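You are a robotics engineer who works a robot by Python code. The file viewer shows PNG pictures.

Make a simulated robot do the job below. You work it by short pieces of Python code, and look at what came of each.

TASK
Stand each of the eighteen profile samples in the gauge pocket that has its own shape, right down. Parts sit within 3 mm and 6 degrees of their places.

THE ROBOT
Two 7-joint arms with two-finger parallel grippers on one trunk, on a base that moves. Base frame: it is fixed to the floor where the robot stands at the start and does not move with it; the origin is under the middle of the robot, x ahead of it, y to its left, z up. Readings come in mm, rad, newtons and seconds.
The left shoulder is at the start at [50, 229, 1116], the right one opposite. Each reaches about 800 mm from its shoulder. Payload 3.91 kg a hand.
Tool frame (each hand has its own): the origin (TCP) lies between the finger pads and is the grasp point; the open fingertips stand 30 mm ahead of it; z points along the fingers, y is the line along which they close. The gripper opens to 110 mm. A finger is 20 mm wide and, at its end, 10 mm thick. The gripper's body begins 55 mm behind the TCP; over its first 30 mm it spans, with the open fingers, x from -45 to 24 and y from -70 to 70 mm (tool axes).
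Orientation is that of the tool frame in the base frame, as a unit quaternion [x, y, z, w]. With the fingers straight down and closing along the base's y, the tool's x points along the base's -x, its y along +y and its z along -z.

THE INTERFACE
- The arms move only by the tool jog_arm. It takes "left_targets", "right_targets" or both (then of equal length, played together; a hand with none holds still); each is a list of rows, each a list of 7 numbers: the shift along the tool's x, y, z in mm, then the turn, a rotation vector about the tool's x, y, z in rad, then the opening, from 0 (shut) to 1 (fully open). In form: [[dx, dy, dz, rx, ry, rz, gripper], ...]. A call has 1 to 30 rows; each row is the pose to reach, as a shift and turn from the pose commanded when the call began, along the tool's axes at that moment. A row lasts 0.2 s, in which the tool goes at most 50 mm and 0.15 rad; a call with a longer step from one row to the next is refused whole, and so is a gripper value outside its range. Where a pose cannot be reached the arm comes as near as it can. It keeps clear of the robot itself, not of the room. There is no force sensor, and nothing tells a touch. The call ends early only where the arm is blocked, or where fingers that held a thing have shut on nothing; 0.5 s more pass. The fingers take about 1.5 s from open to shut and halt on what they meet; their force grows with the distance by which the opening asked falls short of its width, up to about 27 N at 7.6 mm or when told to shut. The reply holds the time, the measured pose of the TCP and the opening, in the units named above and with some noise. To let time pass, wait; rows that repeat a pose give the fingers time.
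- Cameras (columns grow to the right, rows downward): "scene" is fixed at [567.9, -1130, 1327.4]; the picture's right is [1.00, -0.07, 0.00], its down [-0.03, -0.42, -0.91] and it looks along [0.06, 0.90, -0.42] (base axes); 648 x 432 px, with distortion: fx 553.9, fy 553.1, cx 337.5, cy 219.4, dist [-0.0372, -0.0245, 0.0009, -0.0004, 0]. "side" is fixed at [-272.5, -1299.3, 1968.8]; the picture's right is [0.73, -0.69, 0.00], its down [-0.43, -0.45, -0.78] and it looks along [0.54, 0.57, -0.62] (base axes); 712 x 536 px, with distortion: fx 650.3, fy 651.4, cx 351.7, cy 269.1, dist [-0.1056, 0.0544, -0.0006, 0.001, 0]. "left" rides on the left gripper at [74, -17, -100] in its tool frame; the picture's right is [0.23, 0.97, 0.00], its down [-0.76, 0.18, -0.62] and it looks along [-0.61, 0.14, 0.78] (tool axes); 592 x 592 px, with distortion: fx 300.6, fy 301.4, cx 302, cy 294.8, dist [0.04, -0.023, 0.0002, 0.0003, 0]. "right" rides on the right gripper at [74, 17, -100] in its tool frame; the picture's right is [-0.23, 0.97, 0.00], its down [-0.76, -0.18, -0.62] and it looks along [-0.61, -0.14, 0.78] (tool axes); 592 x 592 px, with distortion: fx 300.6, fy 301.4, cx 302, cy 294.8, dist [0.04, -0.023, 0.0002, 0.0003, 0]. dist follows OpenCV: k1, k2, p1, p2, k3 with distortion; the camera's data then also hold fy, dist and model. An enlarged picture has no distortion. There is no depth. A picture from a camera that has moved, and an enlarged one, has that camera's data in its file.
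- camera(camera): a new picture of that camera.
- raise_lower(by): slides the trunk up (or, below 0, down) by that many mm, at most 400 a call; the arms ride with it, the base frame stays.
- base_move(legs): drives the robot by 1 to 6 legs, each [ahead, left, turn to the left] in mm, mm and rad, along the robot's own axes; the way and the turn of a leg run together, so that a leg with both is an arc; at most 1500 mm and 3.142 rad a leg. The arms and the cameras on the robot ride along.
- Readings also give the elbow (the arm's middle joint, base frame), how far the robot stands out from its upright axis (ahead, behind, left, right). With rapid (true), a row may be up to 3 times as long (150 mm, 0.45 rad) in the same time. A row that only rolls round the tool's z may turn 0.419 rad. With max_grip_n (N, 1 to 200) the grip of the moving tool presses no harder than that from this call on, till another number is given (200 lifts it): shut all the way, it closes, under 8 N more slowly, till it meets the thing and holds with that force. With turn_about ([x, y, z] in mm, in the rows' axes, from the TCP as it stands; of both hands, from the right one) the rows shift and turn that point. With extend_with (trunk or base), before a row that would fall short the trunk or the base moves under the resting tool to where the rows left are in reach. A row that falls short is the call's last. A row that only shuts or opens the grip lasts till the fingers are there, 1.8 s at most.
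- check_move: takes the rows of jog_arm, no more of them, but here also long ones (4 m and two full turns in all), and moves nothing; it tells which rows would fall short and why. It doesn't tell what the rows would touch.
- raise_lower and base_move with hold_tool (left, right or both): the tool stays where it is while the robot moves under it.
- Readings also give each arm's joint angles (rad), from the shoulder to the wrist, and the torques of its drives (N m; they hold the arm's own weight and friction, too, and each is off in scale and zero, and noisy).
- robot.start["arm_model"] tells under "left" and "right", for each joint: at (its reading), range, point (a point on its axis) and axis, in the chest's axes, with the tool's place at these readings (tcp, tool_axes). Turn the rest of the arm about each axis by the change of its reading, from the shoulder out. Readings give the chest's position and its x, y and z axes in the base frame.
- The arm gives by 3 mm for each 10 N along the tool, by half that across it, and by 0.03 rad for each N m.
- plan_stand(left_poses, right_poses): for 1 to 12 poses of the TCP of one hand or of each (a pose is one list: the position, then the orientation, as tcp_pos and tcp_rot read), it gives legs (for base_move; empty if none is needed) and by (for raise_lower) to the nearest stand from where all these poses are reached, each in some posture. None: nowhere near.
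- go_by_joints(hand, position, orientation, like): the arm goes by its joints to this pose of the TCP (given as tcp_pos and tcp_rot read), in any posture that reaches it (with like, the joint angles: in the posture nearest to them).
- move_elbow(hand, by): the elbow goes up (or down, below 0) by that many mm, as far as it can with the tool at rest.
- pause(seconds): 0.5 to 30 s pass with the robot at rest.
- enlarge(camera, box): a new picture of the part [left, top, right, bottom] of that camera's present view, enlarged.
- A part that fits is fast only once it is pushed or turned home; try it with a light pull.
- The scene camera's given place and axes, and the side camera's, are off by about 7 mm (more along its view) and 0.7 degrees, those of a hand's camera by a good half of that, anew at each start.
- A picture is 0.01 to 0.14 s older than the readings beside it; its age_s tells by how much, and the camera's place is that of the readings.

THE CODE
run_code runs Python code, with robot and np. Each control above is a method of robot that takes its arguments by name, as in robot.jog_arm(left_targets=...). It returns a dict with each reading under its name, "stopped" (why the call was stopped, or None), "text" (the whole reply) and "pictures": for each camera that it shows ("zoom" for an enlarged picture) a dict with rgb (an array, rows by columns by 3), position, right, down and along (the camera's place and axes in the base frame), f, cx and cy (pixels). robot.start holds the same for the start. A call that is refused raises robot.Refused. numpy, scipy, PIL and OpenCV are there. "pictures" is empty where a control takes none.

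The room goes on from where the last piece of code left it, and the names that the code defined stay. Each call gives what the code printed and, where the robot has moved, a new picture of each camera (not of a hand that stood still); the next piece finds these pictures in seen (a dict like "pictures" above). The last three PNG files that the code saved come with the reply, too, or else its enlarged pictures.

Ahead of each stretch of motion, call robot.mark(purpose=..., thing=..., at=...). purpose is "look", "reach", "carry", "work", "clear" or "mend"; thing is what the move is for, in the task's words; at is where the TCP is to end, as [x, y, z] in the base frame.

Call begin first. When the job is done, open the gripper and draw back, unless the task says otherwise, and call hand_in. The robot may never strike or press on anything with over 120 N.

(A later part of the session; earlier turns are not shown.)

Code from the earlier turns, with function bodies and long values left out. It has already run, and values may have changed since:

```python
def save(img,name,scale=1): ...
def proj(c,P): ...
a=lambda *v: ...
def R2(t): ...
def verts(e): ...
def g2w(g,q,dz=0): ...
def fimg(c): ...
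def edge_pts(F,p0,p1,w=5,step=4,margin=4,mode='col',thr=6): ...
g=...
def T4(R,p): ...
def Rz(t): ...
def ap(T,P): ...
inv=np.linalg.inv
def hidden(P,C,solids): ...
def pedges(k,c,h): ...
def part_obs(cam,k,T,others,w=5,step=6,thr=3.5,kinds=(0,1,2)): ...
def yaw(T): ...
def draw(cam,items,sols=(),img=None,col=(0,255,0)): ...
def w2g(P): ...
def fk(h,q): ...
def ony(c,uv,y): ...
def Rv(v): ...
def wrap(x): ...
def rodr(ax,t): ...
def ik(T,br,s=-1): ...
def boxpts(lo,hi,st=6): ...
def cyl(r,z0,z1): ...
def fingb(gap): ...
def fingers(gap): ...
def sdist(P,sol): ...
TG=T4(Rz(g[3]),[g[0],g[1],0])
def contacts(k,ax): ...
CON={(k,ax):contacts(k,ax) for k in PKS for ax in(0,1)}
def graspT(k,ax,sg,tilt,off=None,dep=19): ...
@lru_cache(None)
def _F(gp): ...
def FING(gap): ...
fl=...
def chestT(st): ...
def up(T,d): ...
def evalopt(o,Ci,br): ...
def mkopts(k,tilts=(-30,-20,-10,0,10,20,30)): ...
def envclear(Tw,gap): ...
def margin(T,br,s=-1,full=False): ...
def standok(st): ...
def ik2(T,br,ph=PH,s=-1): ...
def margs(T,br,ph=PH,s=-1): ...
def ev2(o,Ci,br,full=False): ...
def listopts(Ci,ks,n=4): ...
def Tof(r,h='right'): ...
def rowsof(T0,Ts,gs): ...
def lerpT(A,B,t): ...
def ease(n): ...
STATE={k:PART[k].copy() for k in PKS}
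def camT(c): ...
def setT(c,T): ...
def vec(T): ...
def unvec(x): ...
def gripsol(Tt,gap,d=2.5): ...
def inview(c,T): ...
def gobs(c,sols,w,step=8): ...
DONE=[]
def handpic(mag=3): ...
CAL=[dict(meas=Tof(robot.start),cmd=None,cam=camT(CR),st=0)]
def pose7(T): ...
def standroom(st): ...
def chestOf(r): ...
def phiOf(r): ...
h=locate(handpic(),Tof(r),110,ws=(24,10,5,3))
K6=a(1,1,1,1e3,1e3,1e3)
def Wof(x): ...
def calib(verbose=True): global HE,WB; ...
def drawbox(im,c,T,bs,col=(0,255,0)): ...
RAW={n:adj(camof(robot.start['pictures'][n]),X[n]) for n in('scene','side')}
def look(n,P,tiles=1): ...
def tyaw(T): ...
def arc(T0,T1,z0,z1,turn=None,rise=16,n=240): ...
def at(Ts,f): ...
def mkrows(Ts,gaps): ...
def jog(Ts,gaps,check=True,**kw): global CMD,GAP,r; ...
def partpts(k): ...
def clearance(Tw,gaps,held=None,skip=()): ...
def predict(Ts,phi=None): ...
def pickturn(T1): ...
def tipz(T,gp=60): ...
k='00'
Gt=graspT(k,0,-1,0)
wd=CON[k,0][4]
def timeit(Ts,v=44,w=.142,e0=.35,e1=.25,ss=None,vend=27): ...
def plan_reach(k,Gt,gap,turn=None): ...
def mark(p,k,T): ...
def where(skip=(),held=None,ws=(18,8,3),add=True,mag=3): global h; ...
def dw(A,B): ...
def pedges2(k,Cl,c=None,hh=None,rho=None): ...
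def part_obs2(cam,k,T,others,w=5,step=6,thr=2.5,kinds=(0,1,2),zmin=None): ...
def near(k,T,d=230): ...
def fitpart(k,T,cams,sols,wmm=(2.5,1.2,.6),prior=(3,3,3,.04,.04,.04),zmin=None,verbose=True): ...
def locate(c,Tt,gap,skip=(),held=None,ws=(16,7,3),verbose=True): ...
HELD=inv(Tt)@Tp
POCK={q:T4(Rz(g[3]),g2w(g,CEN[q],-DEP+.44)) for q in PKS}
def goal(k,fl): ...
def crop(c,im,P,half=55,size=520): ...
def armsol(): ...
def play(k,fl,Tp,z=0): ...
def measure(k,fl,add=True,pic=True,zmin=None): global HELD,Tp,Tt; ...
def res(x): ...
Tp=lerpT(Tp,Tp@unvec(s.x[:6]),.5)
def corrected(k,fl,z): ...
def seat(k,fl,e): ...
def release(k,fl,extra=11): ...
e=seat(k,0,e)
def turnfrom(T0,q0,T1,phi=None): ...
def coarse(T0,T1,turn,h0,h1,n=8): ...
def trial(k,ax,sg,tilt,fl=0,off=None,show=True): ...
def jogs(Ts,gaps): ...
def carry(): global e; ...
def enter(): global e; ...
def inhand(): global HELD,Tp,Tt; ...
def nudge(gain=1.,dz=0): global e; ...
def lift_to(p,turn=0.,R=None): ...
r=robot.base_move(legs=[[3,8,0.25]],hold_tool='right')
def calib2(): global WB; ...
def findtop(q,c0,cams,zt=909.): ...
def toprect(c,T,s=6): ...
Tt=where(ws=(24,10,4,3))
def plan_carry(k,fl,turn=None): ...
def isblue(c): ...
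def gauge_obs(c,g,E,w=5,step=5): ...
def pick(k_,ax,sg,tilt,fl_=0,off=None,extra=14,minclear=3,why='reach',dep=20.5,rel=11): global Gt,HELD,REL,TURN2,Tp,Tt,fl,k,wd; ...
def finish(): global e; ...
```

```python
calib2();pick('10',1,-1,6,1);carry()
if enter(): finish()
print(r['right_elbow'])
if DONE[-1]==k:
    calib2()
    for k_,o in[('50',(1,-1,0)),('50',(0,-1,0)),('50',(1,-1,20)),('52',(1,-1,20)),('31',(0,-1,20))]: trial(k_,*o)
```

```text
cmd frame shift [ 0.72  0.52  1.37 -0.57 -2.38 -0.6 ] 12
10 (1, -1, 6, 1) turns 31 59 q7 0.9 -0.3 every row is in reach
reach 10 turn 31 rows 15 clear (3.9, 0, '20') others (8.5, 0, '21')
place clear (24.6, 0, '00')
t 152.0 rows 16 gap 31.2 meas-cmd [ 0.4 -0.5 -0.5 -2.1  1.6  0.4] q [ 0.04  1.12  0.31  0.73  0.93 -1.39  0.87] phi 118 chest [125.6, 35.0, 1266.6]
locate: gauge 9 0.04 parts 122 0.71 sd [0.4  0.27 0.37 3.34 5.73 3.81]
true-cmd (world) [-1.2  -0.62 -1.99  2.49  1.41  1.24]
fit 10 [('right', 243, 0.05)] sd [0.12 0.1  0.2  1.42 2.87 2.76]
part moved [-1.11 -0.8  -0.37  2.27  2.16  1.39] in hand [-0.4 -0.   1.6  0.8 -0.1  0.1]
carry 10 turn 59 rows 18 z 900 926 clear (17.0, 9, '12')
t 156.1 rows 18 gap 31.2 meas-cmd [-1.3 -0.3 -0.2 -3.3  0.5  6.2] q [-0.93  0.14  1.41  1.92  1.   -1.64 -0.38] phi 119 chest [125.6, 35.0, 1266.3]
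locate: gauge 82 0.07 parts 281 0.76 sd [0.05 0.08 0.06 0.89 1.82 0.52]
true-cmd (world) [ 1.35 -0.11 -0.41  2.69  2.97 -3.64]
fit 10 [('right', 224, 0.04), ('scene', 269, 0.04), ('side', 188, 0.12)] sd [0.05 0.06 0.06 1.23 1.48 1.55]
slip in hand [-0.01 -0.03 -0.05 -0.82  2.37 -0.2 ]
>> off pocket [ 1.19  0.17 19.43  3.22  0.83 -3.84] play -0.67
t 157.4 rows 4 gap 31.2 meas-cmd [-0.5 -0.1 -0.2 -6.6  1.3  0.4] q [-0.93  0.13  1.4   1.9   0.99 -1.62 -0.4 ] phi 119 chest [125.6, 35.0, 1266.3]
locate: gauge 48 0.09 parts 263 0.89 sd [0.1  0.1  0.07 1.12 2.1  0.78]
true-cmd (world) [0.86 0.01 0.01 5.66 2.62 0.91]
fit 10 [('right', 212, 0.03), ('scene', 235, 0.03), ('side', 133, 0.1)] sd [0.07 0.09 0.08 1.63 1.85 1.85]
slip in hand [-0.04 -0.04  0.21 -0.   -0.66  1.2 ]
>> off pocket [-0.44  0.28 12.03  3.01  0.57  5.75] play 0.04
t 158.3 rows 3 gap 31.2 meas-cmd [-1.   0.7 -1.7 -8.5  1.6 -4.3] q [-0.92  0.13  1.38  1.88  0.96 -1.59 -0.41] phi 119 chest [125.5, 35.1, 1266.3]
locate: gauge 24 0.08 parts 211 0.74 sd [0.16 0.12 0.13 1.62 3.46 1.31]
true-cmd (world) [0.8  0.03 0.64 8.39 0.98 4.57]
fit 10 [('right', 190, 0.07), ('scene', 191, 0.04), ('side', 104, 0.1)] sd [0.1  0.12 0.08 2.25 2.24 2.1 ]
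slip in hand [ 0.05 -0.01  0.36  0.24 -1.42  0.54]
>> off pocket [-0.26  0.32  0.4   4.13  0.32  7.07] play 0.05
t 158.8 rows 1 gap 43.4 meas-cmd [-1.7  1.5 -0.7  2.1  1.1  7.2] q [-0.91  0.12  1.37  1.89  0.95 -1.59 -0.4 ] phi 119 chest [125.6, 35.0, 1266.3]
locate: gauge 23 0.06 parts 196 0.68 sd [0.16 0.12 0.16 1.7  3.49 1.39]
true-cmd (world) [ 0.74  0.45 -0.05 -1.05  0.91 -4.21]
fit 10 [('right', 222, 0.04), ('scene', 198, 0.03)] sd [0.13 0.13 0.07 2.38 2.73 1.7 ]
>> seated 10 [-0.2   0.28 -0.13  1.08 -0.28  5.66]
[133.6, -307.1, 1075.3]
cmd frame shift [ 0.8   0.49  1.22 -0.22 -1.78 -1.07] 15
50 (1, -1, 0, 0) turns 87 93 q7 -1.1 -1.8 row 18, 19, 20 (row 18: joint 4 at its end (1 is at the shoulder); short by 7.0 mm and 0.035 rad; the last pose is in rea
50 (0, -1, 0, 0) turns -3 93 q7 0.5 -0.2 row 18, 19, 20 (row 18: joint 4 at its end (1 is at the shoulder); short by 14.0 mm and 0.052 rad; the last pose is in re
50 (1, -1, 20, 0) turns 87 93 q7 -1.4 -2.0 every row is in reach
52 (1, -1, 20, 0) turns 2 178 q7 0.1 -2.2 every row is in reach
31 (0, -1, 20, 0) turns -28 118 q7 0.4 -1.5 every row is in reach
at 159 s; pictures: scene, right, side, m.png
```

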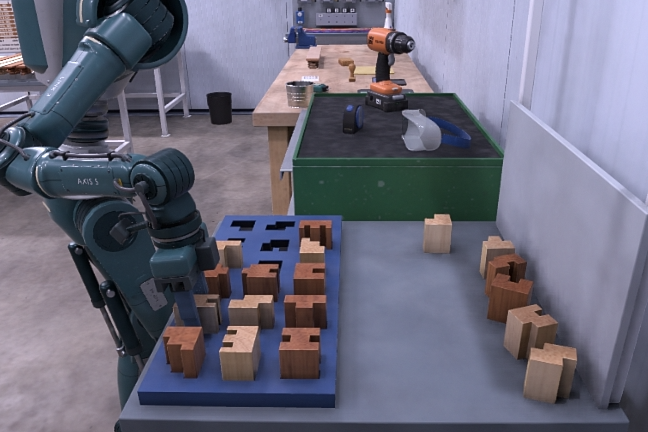

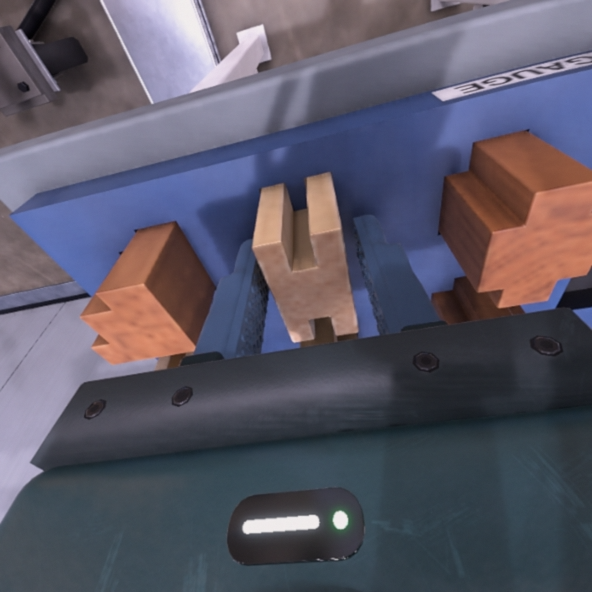

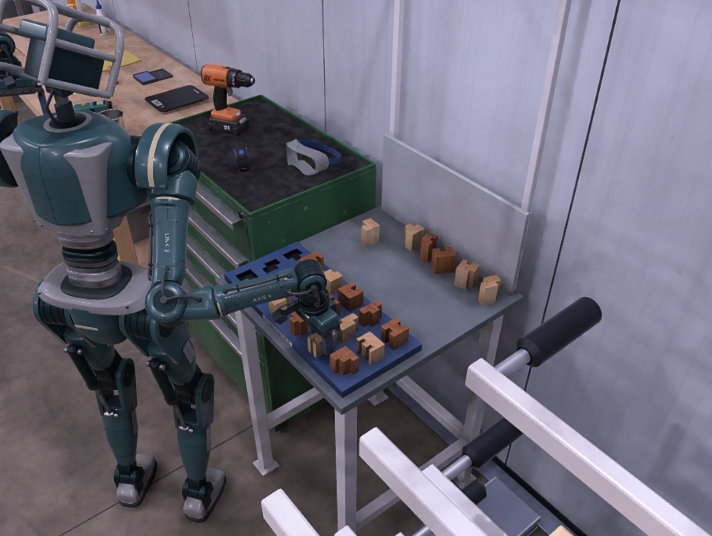

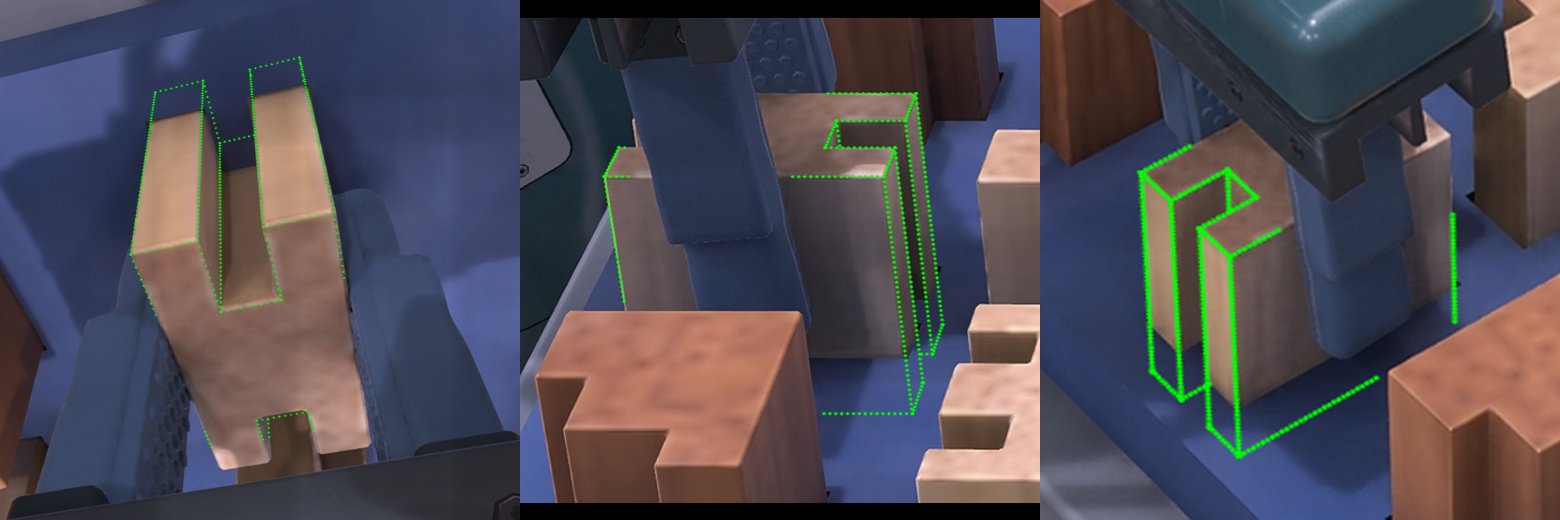

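```python
c0=w2g(r['chest position'])[:2];hd0=yaw(chestOf(r))-g[3];print(c0,np.degrees(hd0))
p1=a(-327,420);p2=a(-218,264);dth=np.radians(31)-hd0
l1=R2(-(hd0+dth/2))@(p1-c0);l2=R2(-(hd0+dth))@(p2-p1)
print(l1,l2,min(standroom(c0+(p1-c0)*t) for t in np.linspace(0,1,30)),min(standroom(p1+(p2-p1)*t) for t in np.linspace(0,1,30)))
pe=ap(TG,[345,55,990]);robot.mark(purpose='reach',thing='thick Z profile sample',at=[float(x) for x in pe.round()])
lift_to(ap(TG,[295,490,990]),turn=-.1)
Trel=inv(chestOf(r))@Tof(r)
r=robot.base_move(legs=[[float(l1[0]),float(l1[1]),float(dth)],[float(l2[0]),float(l2[1]),0]]);print(r['text'])
print(w2g(r['chest position']),np.degrees(yaw(chestOf(r))-g[3]),dw(chestOf(r)@Trel,Tof(r)))
```

```text
[-287.889  609.278] 39.954157979710665
[-141.703 -131.439] [  13.085 -189.857] 303.48234087800074 307.0959174216215
(18.0, 3, '20')
t 162.1 rows 15 gap 43.4 meas-cmd [-0.4 -0.7 -1.3  4.1 -3.8 -0.5] q [-0.04  1.24  0.    1.89  1.15 -1.6   1.09] phi 104 chest [126.5, 34.4, 1267.5]
t: 165.8
left_tcp_pos: [298.9, 149.4, 1225.3]
left_tcp_rot: [-0.405, 0.914, 0.001, 0.002]
left_finger_gap: 110.0
left_joint angles: [2.053, 1.436, -1.546, 2.114, -1.244, 1.958, -2.004]
left_joint torques: [5.42, -3.04, 5.02, -1.4, 0.02, -0.13, -0.01]
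left_elbow: [29.9, 211.7, 1294.5]
right_tcp_pos: [698.3, -577.8, 992.1]
right_tcp_rot: [0.176, 0.983, -0.011, 0.053]
right_finger_gap: 43.4
right_joint angles: [-0.042, 1.236, 0.01, 1.894, 1.145, -1.597, 1.093]
right_joint torques: [7.66, 8.34, 5.31, 1.31, -0.2, -0.01, 0.1]
right_elbow: [445.8, -756.5, 1164.7]
trunk travel left (down, up): [-487.0, 16.0]
robot x, y, heading: [167.5, -317.6, 0.439]
stands out: [424.0, 295.0, 596.0, 588.0]
chest position: [163.4, -313.9, 1267.1]
chest axes: [[0.9043, 0.427, 0.0002], [-0.427, 0.9043, -0.0007], [-0.0004, 0.0005, 1.0]]
[-218.589  265.247 1267.1  ] 30.481877656070306 [-1.87  0.71 -0.8  -4.73  2.16 -1.74]
at 166 s; pictures: scene, right, left, side
```

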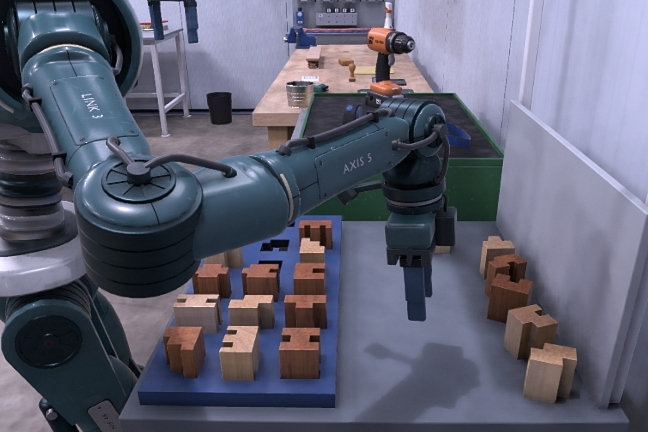

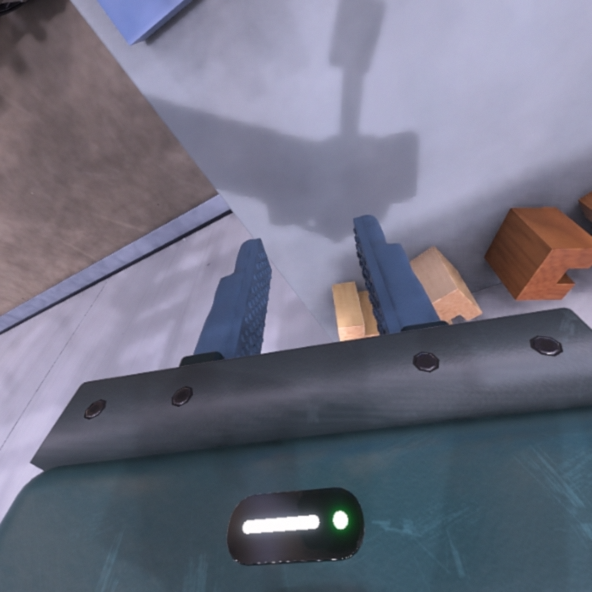

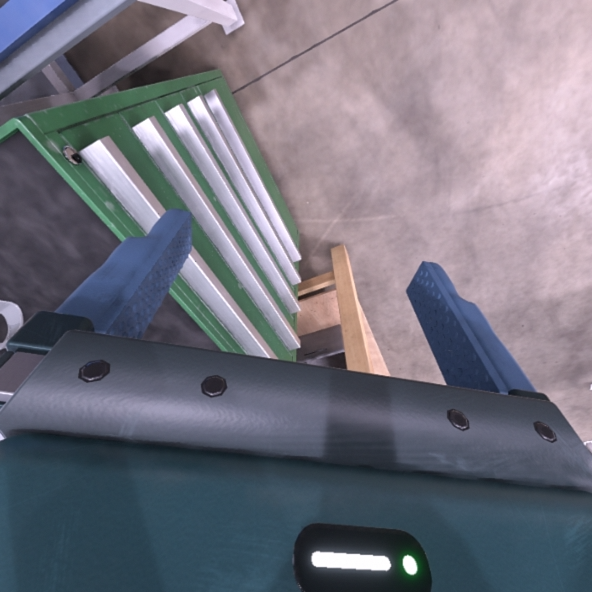

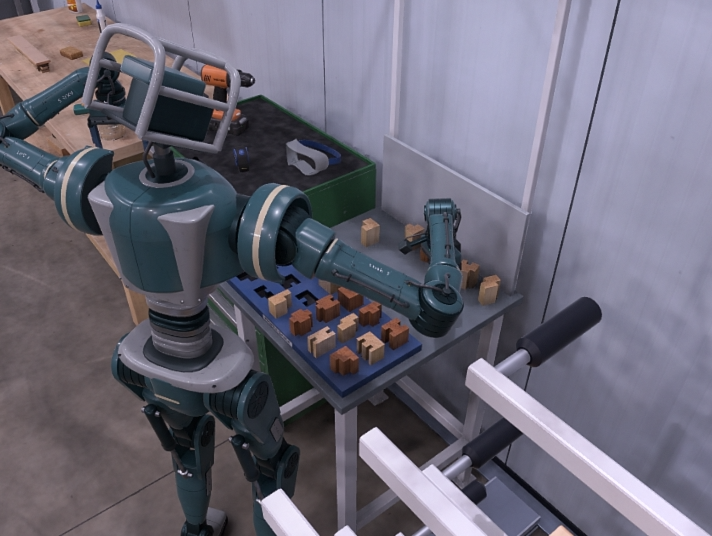

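```python
CMD=Tof(r);STN=4;calib(False)
Tt=where(ws=(26,12,5,3));calib2()
_armsol=armsol
def armsol(): return _armsol()+[(WB@chestOf(r),np.array([[-130,-200,-200],[-100,-130,110],[-65,-300,-110]]),np.array([[160,200,120],[200,130,450],[165,-150,115]]))]
for k_,o in[('51',(1,-1,16,1)),('51',(1,-1,16,0)),('50',(0,-1,0)),('50',(0,-1,16)),('50',(1,-1,16)),('40',(0,-1,18)),('31',(0,-1,6)),('52',(1,-1,20)),('41',(0,1,16))]: trial(k_,*o)
```

```text
locate: gauge 27 0.05 parts 147 0.41 sd [0.55 0.69 0.67 4.46 6.27 1.31]
true-cmd (world) [ 0.09  1.43 -0.38  0.55 -0.95  0.08]
cmd frame shift [ 0.08  1.31 -0.34  0.35 -0.65  0.17] 1
51 (1, -1, 16, 1) turns -3 18 q7 0.8 2.1 every row is in reach
51 (1, -1, 16, 0) turns -3 198 q7 0.8 -1.4 every row is in reach
50 (0, -1, 0, 0) turns 12 93 q7 0.8 0.6 every row is in reach
50 (0, -1, 16, 0) turns 12 93 q7 1.2 0.7 every row is in reach
50 (1, -1, 16, 0) turns 102 93 q7 -0.6 -1.2 every row is in reach
40 (0, -1, 18, 0) turns 35 70 q7 0.5 0.8 every row is in reach
31 (0, -1, 6, 0) turns -13 118 q7 1.2 0.3 every row is in reach
52 (1, -1, 20, 0) turns 17 178 q7 0.9 -1.7 every row is in reach
41 (0, 1, 16, 0) turns 34 251 q7 0.3 -2.7 every row is in reach
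at 166 s; pictures: scene, side, 1005_zoom.png, 1006_zoom.png, 1007_zoom.png
```

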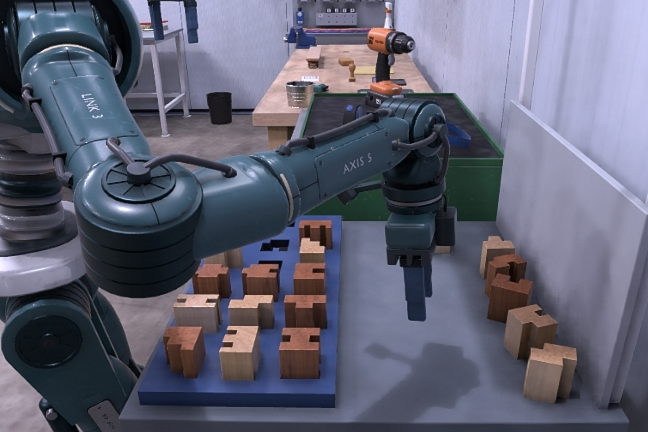

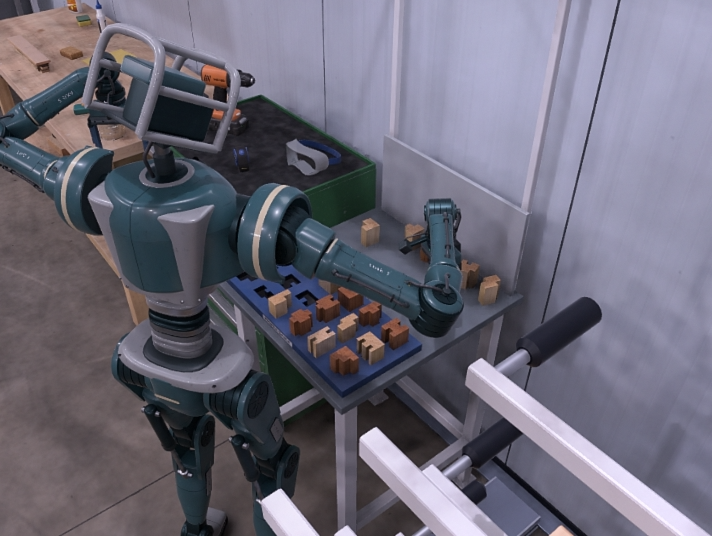

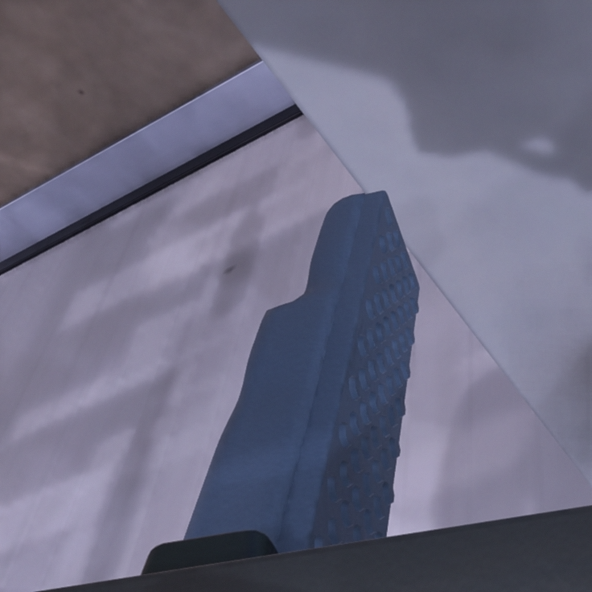

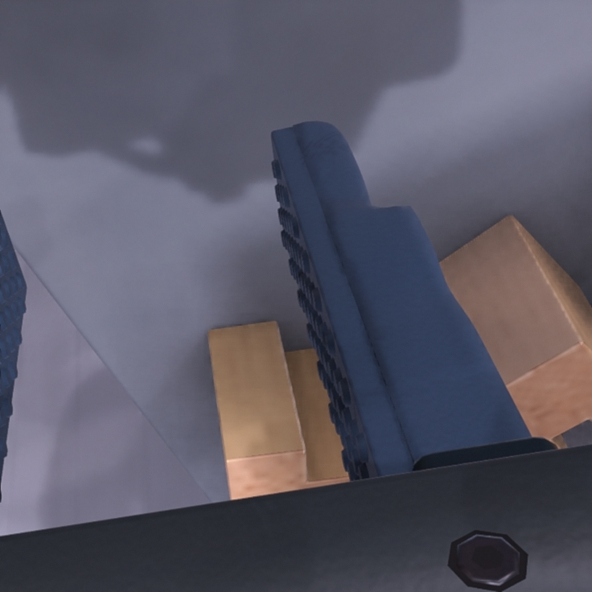

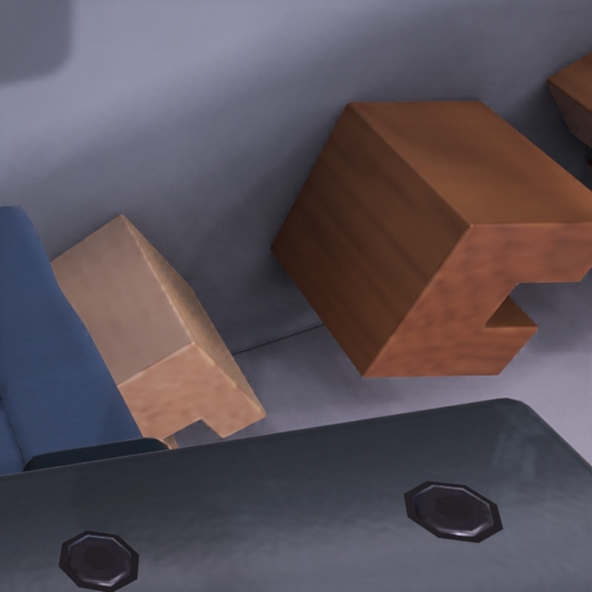

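```python
pick('51',1,-1,17,1);CAL.pop();carry();print(r['right_elbow'])
```

```text
51 (1, -1, 17, 1) turns -3 18 q7 0.9 2.1 every row is in reach
reach 51 turn -3 rows 8 clear (7.0, 5, '51') others (8.5, 7, '41')
place clear (47.4, 0, '42')
t 168.8 rows 9 gap 39.5 meas-cmd [-0.5  1.1  0.6  0.3  3.  -0. ] q [ 0.53  0.9  -0.37  1.12  0.75 -1.33  0.74] phi 120 chest [164.6, -313.3, 1267.2]
locate: gauge 0 -1.00 parts 154 0.12 sd [0.26 0.25 0.34 4.45 4.51 3.82]
true-cmd (world) [-0.67 -0.6  -0.31  1.24  5.3  -2.23]
fit 51 [('right', 217, 0.05)] sd [0.14 0.09 0.18 1.99 3.03 3.8 ]
part moved [-0.59 -0.56 -0.12  2.7   5.2  -2.68] in hand [-0.4 -0.1  0.2 -1.4 -0.5 -0.4]
carry 51 turn 18 rows 25 z 912 918 clear (16.3, 3, '41')
t 174.2 rows 25 gap 39.5 meas-cmd [-1.  -0.1  1.1  2.7 -1.1  0.7] q [ 1.09  0.17 -1.57  1.73  0.83 -1.72  2.08] phi 108 chest [163.3, -314.6, 1266.3]
locate: gauge 612 0.17 parts 82 0.73 sd [0.01 0.02 0.06 0.42 0.68 0.19]
true-cmd (world) [ 0.56 -1.48  0.94 -1.78 -0.02 -1.12]
fit 51 [('right', 207, 0.07)] sd [0.13 0.1  0.19 2.43 3.04 3.88]
slip in hand [ 0.11 -0.04 -0.05  0.1  -3.39 -1.02]
>> off pocket [ 0.59 -1.49 20.8  -1.88  3.21 -2.14] play -0.96
[569.1, -410.9, 1123.4]
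at 174 s; pictures: scene, right, side, m.png
```

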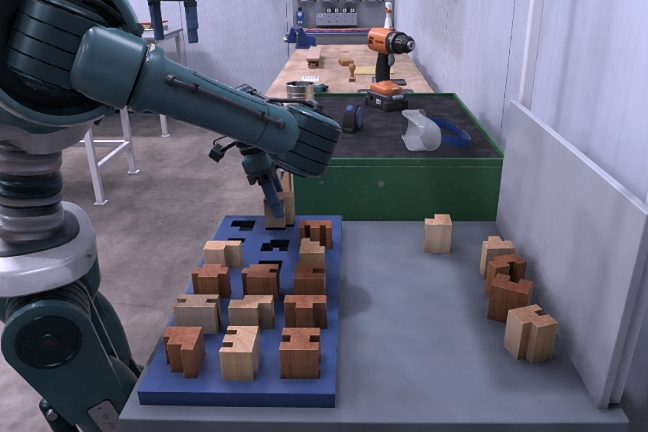

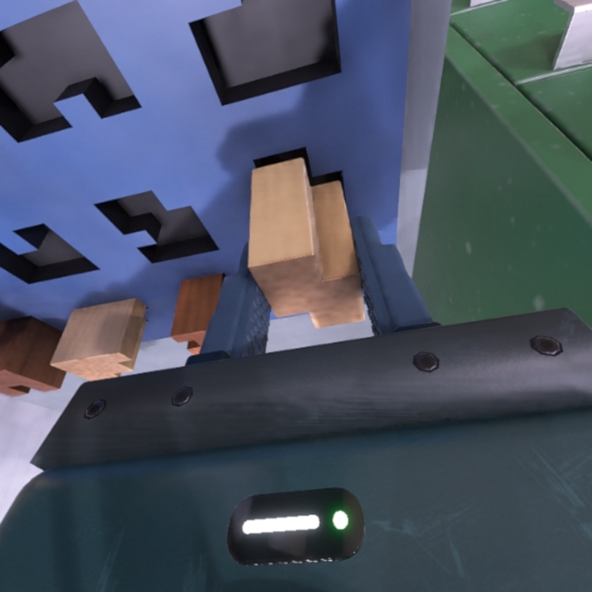

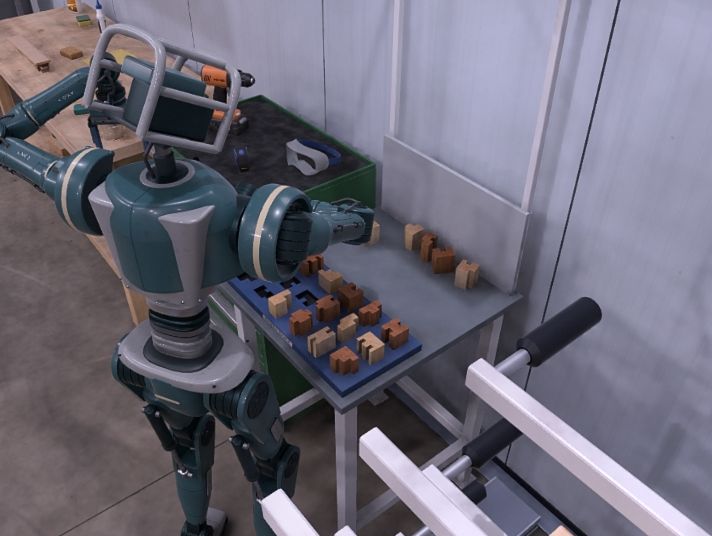

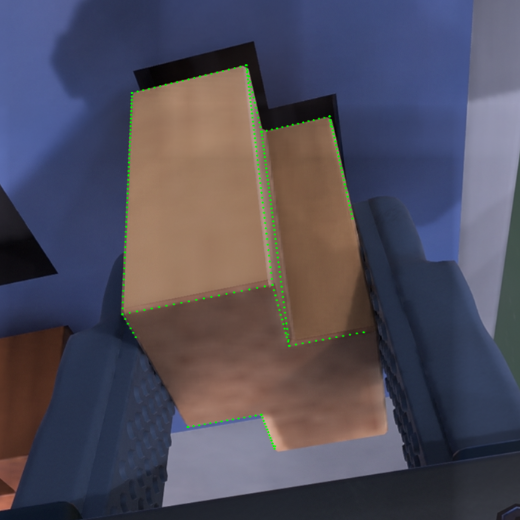

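```python
def measure(k,fl,add=True,pic=True,zmin=None):
    global HELD,Tt,Tp
    Tt=where(skip=[k],held=(k,HELD),add=add);Tp=Tt@HELD
    sols=near(k,Tp)+[gripsol(Tt,r['right_finger_gap'],1.5)];P=Tp[:3,3]+[0,0,28]
    cams=[h]+[look(n,P) for n in('scene','side') if not hidden(P+(a([0,0,30],[0,0,-28]) if n=='side' else a([0,0,-20])),RAW[n]['C'],armsol()).any()]
    Tp=fitpart(k,Tp,cams,sols,zmin=zmin,prior=(1,1,1,.015,.015,.015));Hn=inv(Tt)@Tp;print('slip in hand',(vec(inv(HELD)@Hn)*K6).round(2));HELD=Hn
    e=vec(inv(POCK[k])@Tp@T4(Rz(np.pi*fl),[0,0,0]))*K6;print('>> off pocket',e.round(2),'play',play(k,fl,Tp))
    if pic: save(np.hstack([crop(c,draw(c,[(k,Tp)],sols),P) for c in cams]),'m.png')
    return e,cams,sols
e=measure(k,fl,add=False)[0]
if enter(): finish()
```

```text
locate: gauge 616 0.17 parts 81 0.74 sd [0.01 0.02 0.06 0.42 0.67 0.19]
true-cmd (world) [ 0.56 -1.47  0.94 -1.79  0.01 -1.12]
fit 51 [('right', 215, 0.12), ('scene', 227, 0.12)] sd [0.07 0.09 0.07 2.31 1.8  2.3 ]
slip in hand [ 0.05 -0.1   0.47  2.19  5.28  4.95]
>> off pocket [ 0.55 -1.38 21.27 -4.06 -2.04  2.82] play -0.88
t 175.5 rows 4 gap 39.5 meas-cmd [-0.7  1.2  0.2 -5.9 -2.5  0.6] q [ 1.08  0.16 -1.58  1.71  0.81 -1.69  2.08] phi 108 chest [163.3, -314.6, 1266.2]
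locate: gauge 567 0.18 parts 41 1.02 sd [0.02 0.02 0.06 0.46 0.7  0.2 ]
true-cmd (world) [ 1.07 -1.21  0.48  3.08 -2.55  1.72]
fit 51 [('right', 160, 0.26), ('scene', 153, 0.13)] sd [0.12 0.16 0.1  3.6  3.18 2.96]
slip in hand [ 0.31 -0.15 -0.21 -1.37 -0.74  2.49]
>> off pocket [ 0.28  0.76 10.74  6.44 -1.38  5.34] play -0.32
t 176.8 rows 3 gap 39.5 meas-cmd [-1.3  1.3  0.8 -1.3  6.6 -2.4] q [ 1.07  0.16 -1.61  1.69  0.81 -1.66  2.08] phi 107 chest [164.4, -314.4, 1266.9]
locate: gauge 568 0.20 parts 25 0.79 sd [0.02 0.02 0.06 0.45 0.65 0.2 ]
true-cmd (world) [ 1.6  -1.07  1.05  2.18  4.5   4.27]
fit 51 [('right', 131, 0.14), ('scene', 123, 0.19)] sd [0.16 0.18 0.1  3.98 3.64 3.39]
slip in hand [ 0.05  0.15 -0.06  0.15 -4.59 -2.92]
>> off pocket [ 0.24  0.34 -0.13  1.52 10.85  2.3 ] play 0.17
t 177.5 rows 1 gap 50.6 meas-cmd [-2.4  1.1 -0.  -1.   6.3 -0.3] q [ 1.07  0.16 -1.6   1.68  0.82 -1.66  2.08] phi 107 chest [164.5, -314.3, 1266.9]
locate: gauge 553 0.20 parts 26 0.99 sd [0.02 0.02 0.06 0.47 0.68 0.2 ]
true-cmd (world) [ 2.97 -1.03  1.17  2.11  3.93  2.81]
fit 51 [('right', 202, 0.07), ('scene', 130, 0.11)] sd [0.15 0.14 0.07 2.84 3.45 2.68]
>> seated 51 [ 0.56  0.28 -0.23  2.48  3.34  1.13]
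at 177 s; pictures: scene, right, side, m.png
```

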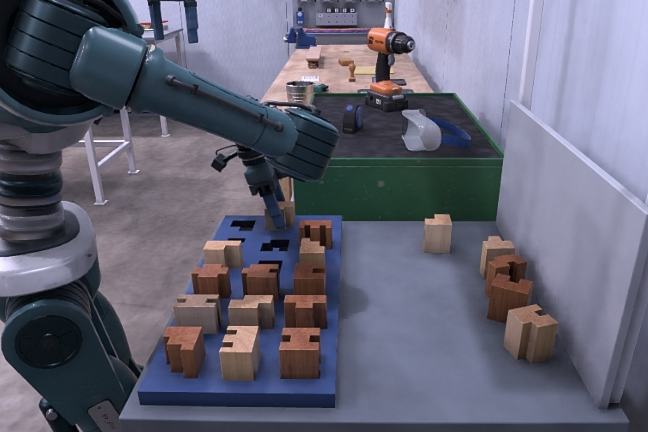

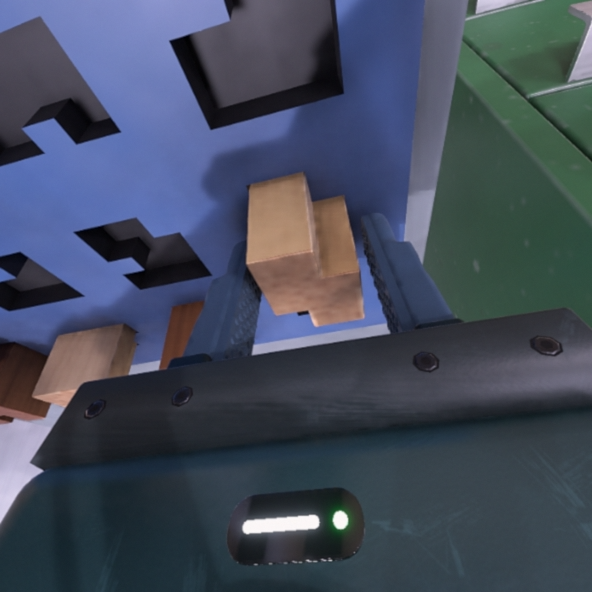

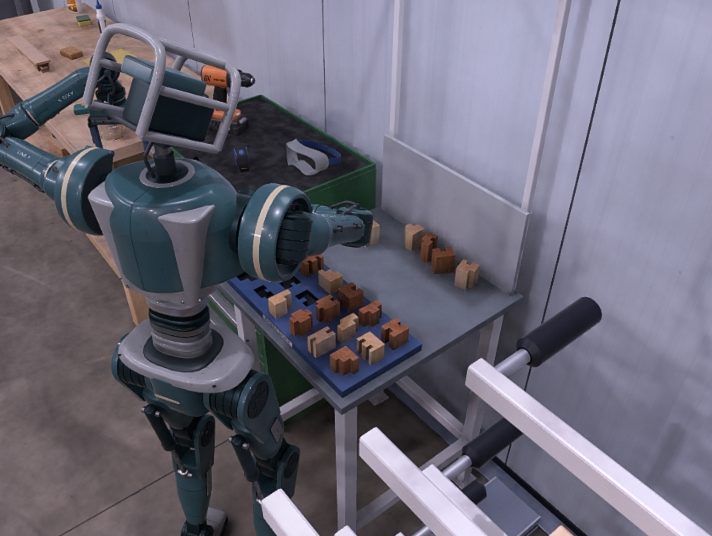

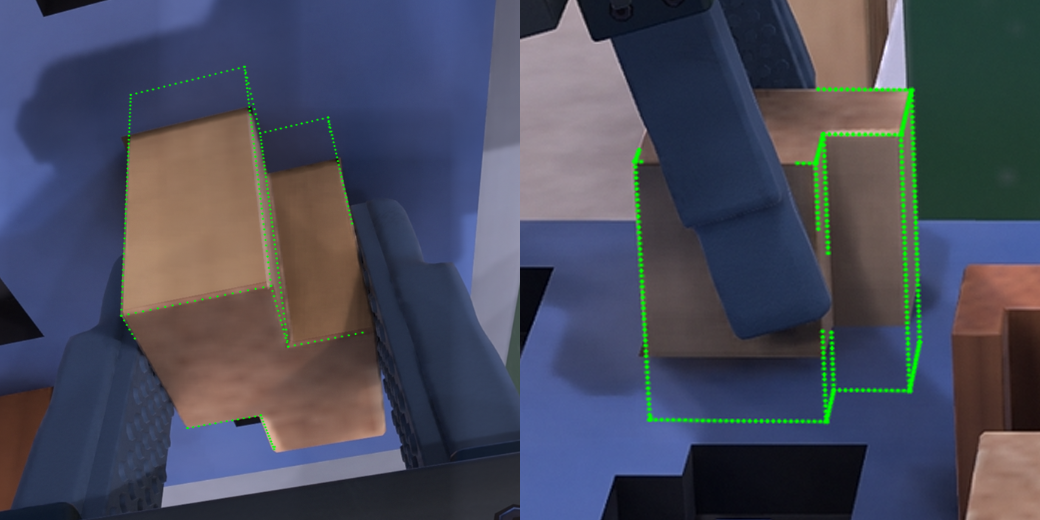

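```python
calib2();pick('50',0,-1,0,rel=10);CAL.pop();carry()
if enter(): finish()
print(r['right_elbow'])
```

```text
cmd frame shift [ 1.13  0.51  0.25  0.96  0.46 -0.78] 3
50 (0, -1, 0, 0) turns -3 93 q7 0.9 0.6 every row is in reach
reach 50 turn -3 rows 14 clear (5.4, 0, '51') others (40.3, 2, '42')
place clear (6.6, 0, '51')
t 181.6 rows 15 gap 45.6 meas-cmd [ 0.3 -1.3  1.6 -3.1 -1.3 -1.3] q [ 1.23  0.11 -1.28  0.38  1.21 -1.34  0.84] phi 108 chest [164.5, -314.3, 1266.5]
locate: gauge 0 -1.00 parts 30 0.30 sd [ 2.25  1.51  2.3   9.85 17.74  8.46]
true-cmd (world) [-0.98 -1.24 -1.18  2.02  0.48 -0.5 ]
fit 50 [('right', 181, 0.04)] sd [0.11 0.1  0.18 2.95 2.5  3.3 ]
part moved [ 0.59 -1.24 -0.31 -0.03  2.1  -0.98] in hand [-0.1  1.6  0.9 -1.3 -2.3 -0.5]
carry 50 turn 93 rows 19 z 885 926 clear (16.0, 13, '42')
t 185.9 rows 19 gap 45.6 meas-cmd [-0.7 -0.7  1.  -2.5 -0.9  3.4] q [ 1.14  0.13 -1.61  1.74  1.13 -1.55  0.59] phi 106 chest [164.5, -314.3, 1267.0]
locate: gauge 460 0.12 parts 93 0.56 sd [0.03 0.03 0.11 0.67 0.74 0.26]
true-cmd (world) [ 0.27 -0.13 -0.39 -0.89  3.19 -1.97]
fit 50 [('right', 198, 0.07), ('scene', 197, 0.09)] sd [0.07 0.08 0.07 2.   1.85 2.56]
slip in hand [-0.03 -0.12  0.23  0.1   1.1  -0.37]
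>> off pocket [ 0.08 -0.29 19.75 -1.08  4.2  -2.34] play 0.24
t 187.2 rows 4 gap 45.6 meas-cmd [-0.  -1.4 -0.1  1.9  2.6  4.4] q [ 1.12  0.13 -1.63  1.73  1.11 -1.53  0.59] phi 106 chest [164.5, -314.3, 1267.0]
locate: gauge 454 0.13 parts 94 0.60 sd [0.02 0.02 0.1  0.63 0.75 0.26]
true-cmd (world) [ 0.13 -0.61 -0.77 -1.92 -0.38 -3.9 ]
fit 50 [('right', 148, 0.11), ('scene', 138, 0.06)] sd [0.13 0.17 0.09 3.02 2.48 4.38]
slip in hand [0.01 0.04 0.02 0.42 0.27 0.77]
>> off pocket [ 0.1  -0.49 11.03 -0.29 -3.38 -1.15] play 0.06
t 188.1 rows 3 gap 45.6 meas-cmd [ 0.6 -0.6  0.1  3.6  2.8  5. ] q [ 1.11  0.13 -1.64  1.71  1.09 -1.52  0.58] phi 106 chest [164.5, -314.4, 1267.1]
locate: gauge 439 0.15 parts 97 0.45 sd [0.02 0.02 0.09 0.59 0.76 0.26]
true-cmd (world) [-0.29 -0.63 -0.44 -2.66 -2.7  -4.82]
fit 50 [('right', 143, 0.11), ('scene', 115, 0.09)] sd [0.27 0.2  0.1  3.34 4.18 5.96]
slip in hand [-0.3  -0.13  0.15  0.54  3.63  7.24]
>> off pocket [-0.55 -0.46 -0.11 -0.13 -0.44  5.75] play -0.1
t 188.6 rows 1 gap 55.5 meas-cmd [ 0.5 -0.4  0.8  2.1  1.4 -2.1] q [ 1.1   0.13 -1.64  1.71  1.09 -1.51  0.57] phi 106 chest [164.5, -314.3, 1267.0]
locate: gauge 429 0.15 parts 91 0.49 sd [0.02 0.02 0.09 0.59 0.78 0.26]
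true-cmd (world) [-0.38 -0.67 -1.6  -1.68 -2.68  3.83]
fit 50 [('right', 206, 0.1), ('scene', 158, 0.06)] sd [0.13 0.18 0.09 3.01 2.7  2.64]
>> seated 50 [-0.4  -0.22 -0.32  1.19 -1.14 -1.97]
[563.5, -397.5, 1127.8]
at 189 s; pictures: scene, right, side, m.png
```

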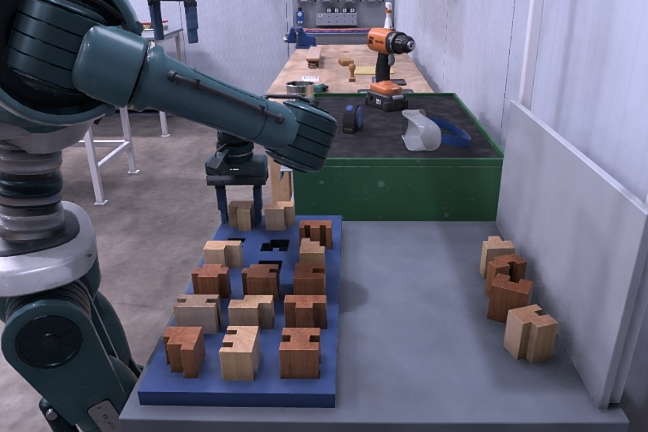

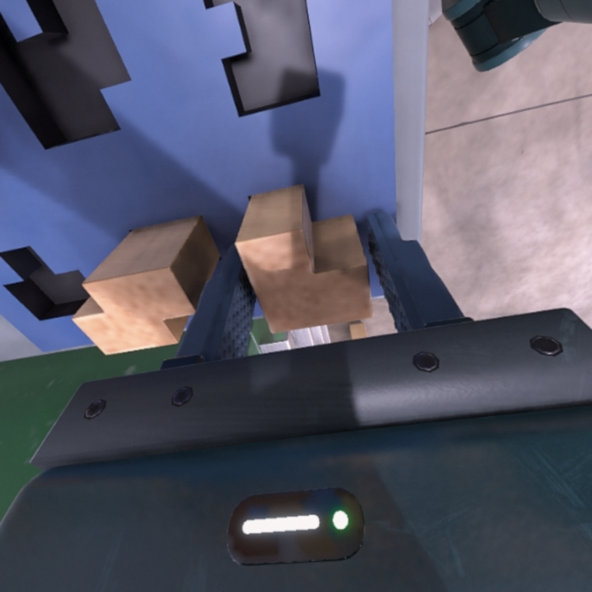

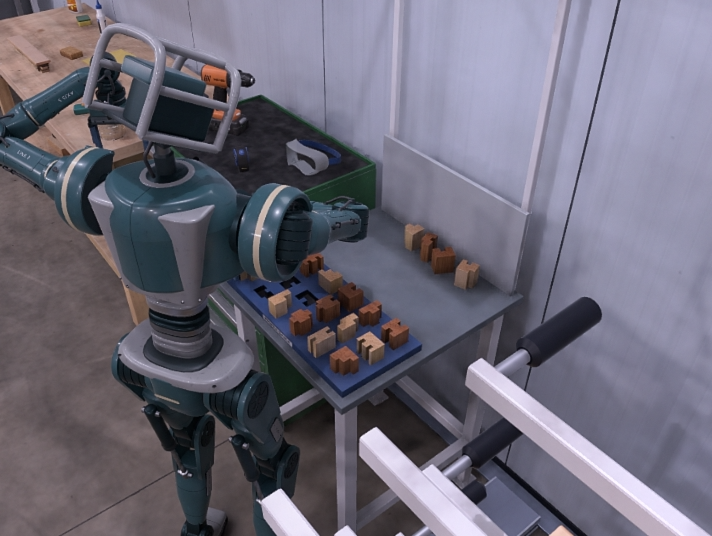

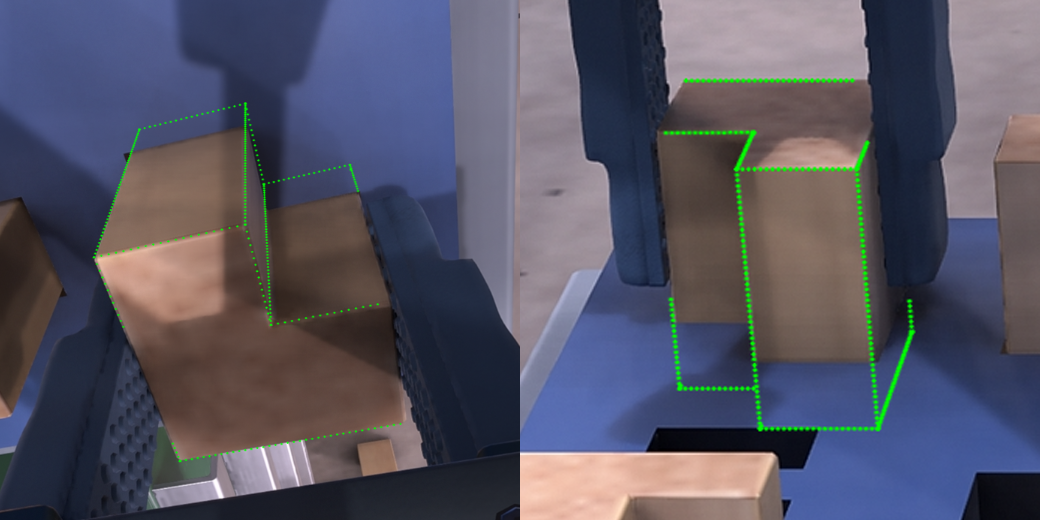

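```python
calib2()
for off in(-9,-7,4.3):
    for dep in(20.5,15):
        T=STATE['40']@graspT('40',0,-1,18,off,dep);print(off,dep,clearance([up(T,d) for d in(0,10,20,30)],[32+11]*4,skip=['40']),clearance([goal('40',0)@graspT('40',0,-1,18,off,dep)],[43],skip=['40']))
trial('40',0,-1,18,0,-8)
```

```text
cmd frame shift [ 1.11  0.36 -0.05  0.24  0.23 -0.34] 5
-9 20.5 (1.6, 0, '31') (39.3, 0, '30')
-9 15 (3.1, 0, '31') (40.9, 0, '30')
-7 20.5 (2.9, 0, '31') (41.2, 0, '30')
-7 15 (4.3, 0, '31') (42.9, 0, '30')
4.3 20.5 (3.5, 0, '52') (42.8, 0, '50')
4.3 15 (3.5, 0, '52') (42.8, 0, '50')
40 (0, -1, 18, 0) turns -70 70 q7 0.5 0.8 every row is in reach
at 189 s; pictures: scene, side
```

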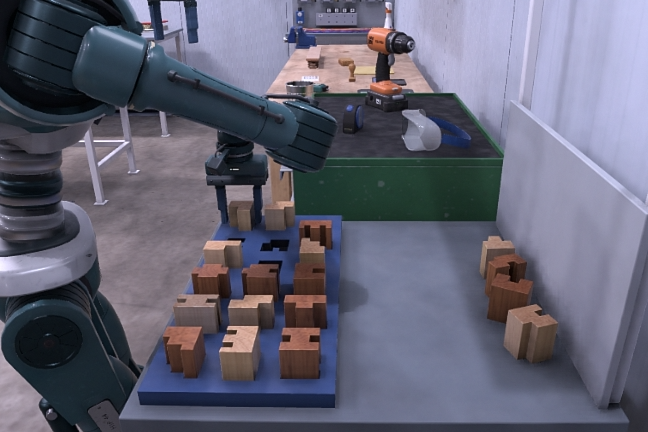

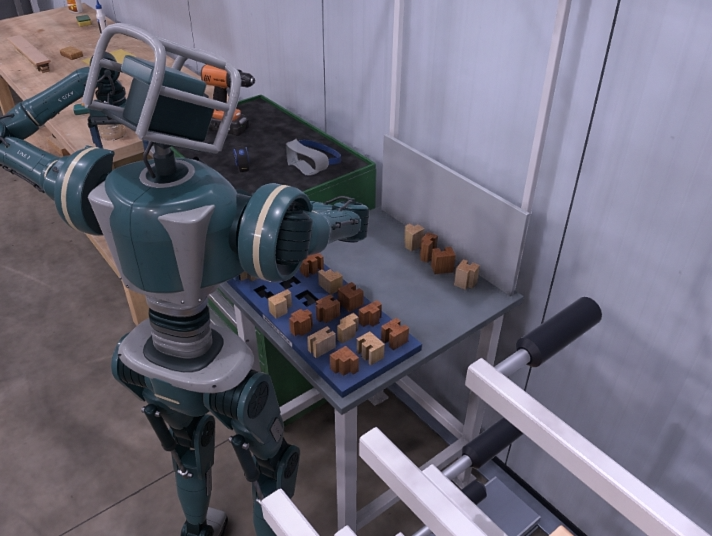

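```python
pick('40',0,-1,18,0,off=-6,extra=10,dep=17.5);carry();print(r['right_elbow'])
```

```text
40 (0, -1, 18, 0) turns -70 70 q7 0.5 0.8 every row is in reach
reach 40 turn -70 rows 18 clear (4.6, 0, '50') others (4.9, 17, '31')
place clear (43.0, 0, '30')
t 193.1 rows 19 gap 31.8 meas-cmd [ 1.   0.6  0.8 -4.6 -0.2 -2.9] q [ 1.11  0.74 -1.33  1.06  1.15 -1.06  0.55] phi 96 chest [164.5, -314.3, 1267.3]
locate: gauge 0 -1.00 parts 291 0.36 sd [0.12 0.08 0.15 2.24 3.72 1.17]
true-cmd (world) [-2.06  0.06 -0.86  3.83 -0.34  6.15]
fit 40 [('right', 205, 0.13)] sd [0.1  0.19 0.27 3.53 2.42 3.18]
part moved [-0.09  0.86 -0.11  3.21  1.12 -0.88] in hand [ 0.   2.   0.7 -1.6 -0.2 -7. ]
carry 40 turn 70 rows 21 z 912 918 clear (14.6, 2, '52')
t 197.8 rows 21 gap 31.7 meas-cmd [-1.2 -0.9  0.8 -4.   0.   5.8] q [ 0.99  0.6  -1.64  2.29  0.76 -1.34  0.67] phi 107 chest [164.5, -314.3, 1266.6]
locate: gauge 407 0.11 parts 221 0.53 sd [0.03 0.03 0.06 0.59 0.47 0.36]
true-cmd (world) [ 0.61 -0.71  0.55  0.82  3.98 -2.3 ]
fit 40 [('right', 170, 0.16), ('scene', 76, 0.12)] sd [0.12 0.38 0.46 9.08 2.74 3.94]
slip in hand [ -0.09  -1.01  -1.08 -11.61  -3.5   -0.46]
>> off pocket [  0.37  -1.63  19.37 -11.16   0.54  -2.74] play -1.1
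[578.0, -548.6, 1119.8]
at 198 s; pictures: scene, right, side, m.png
```

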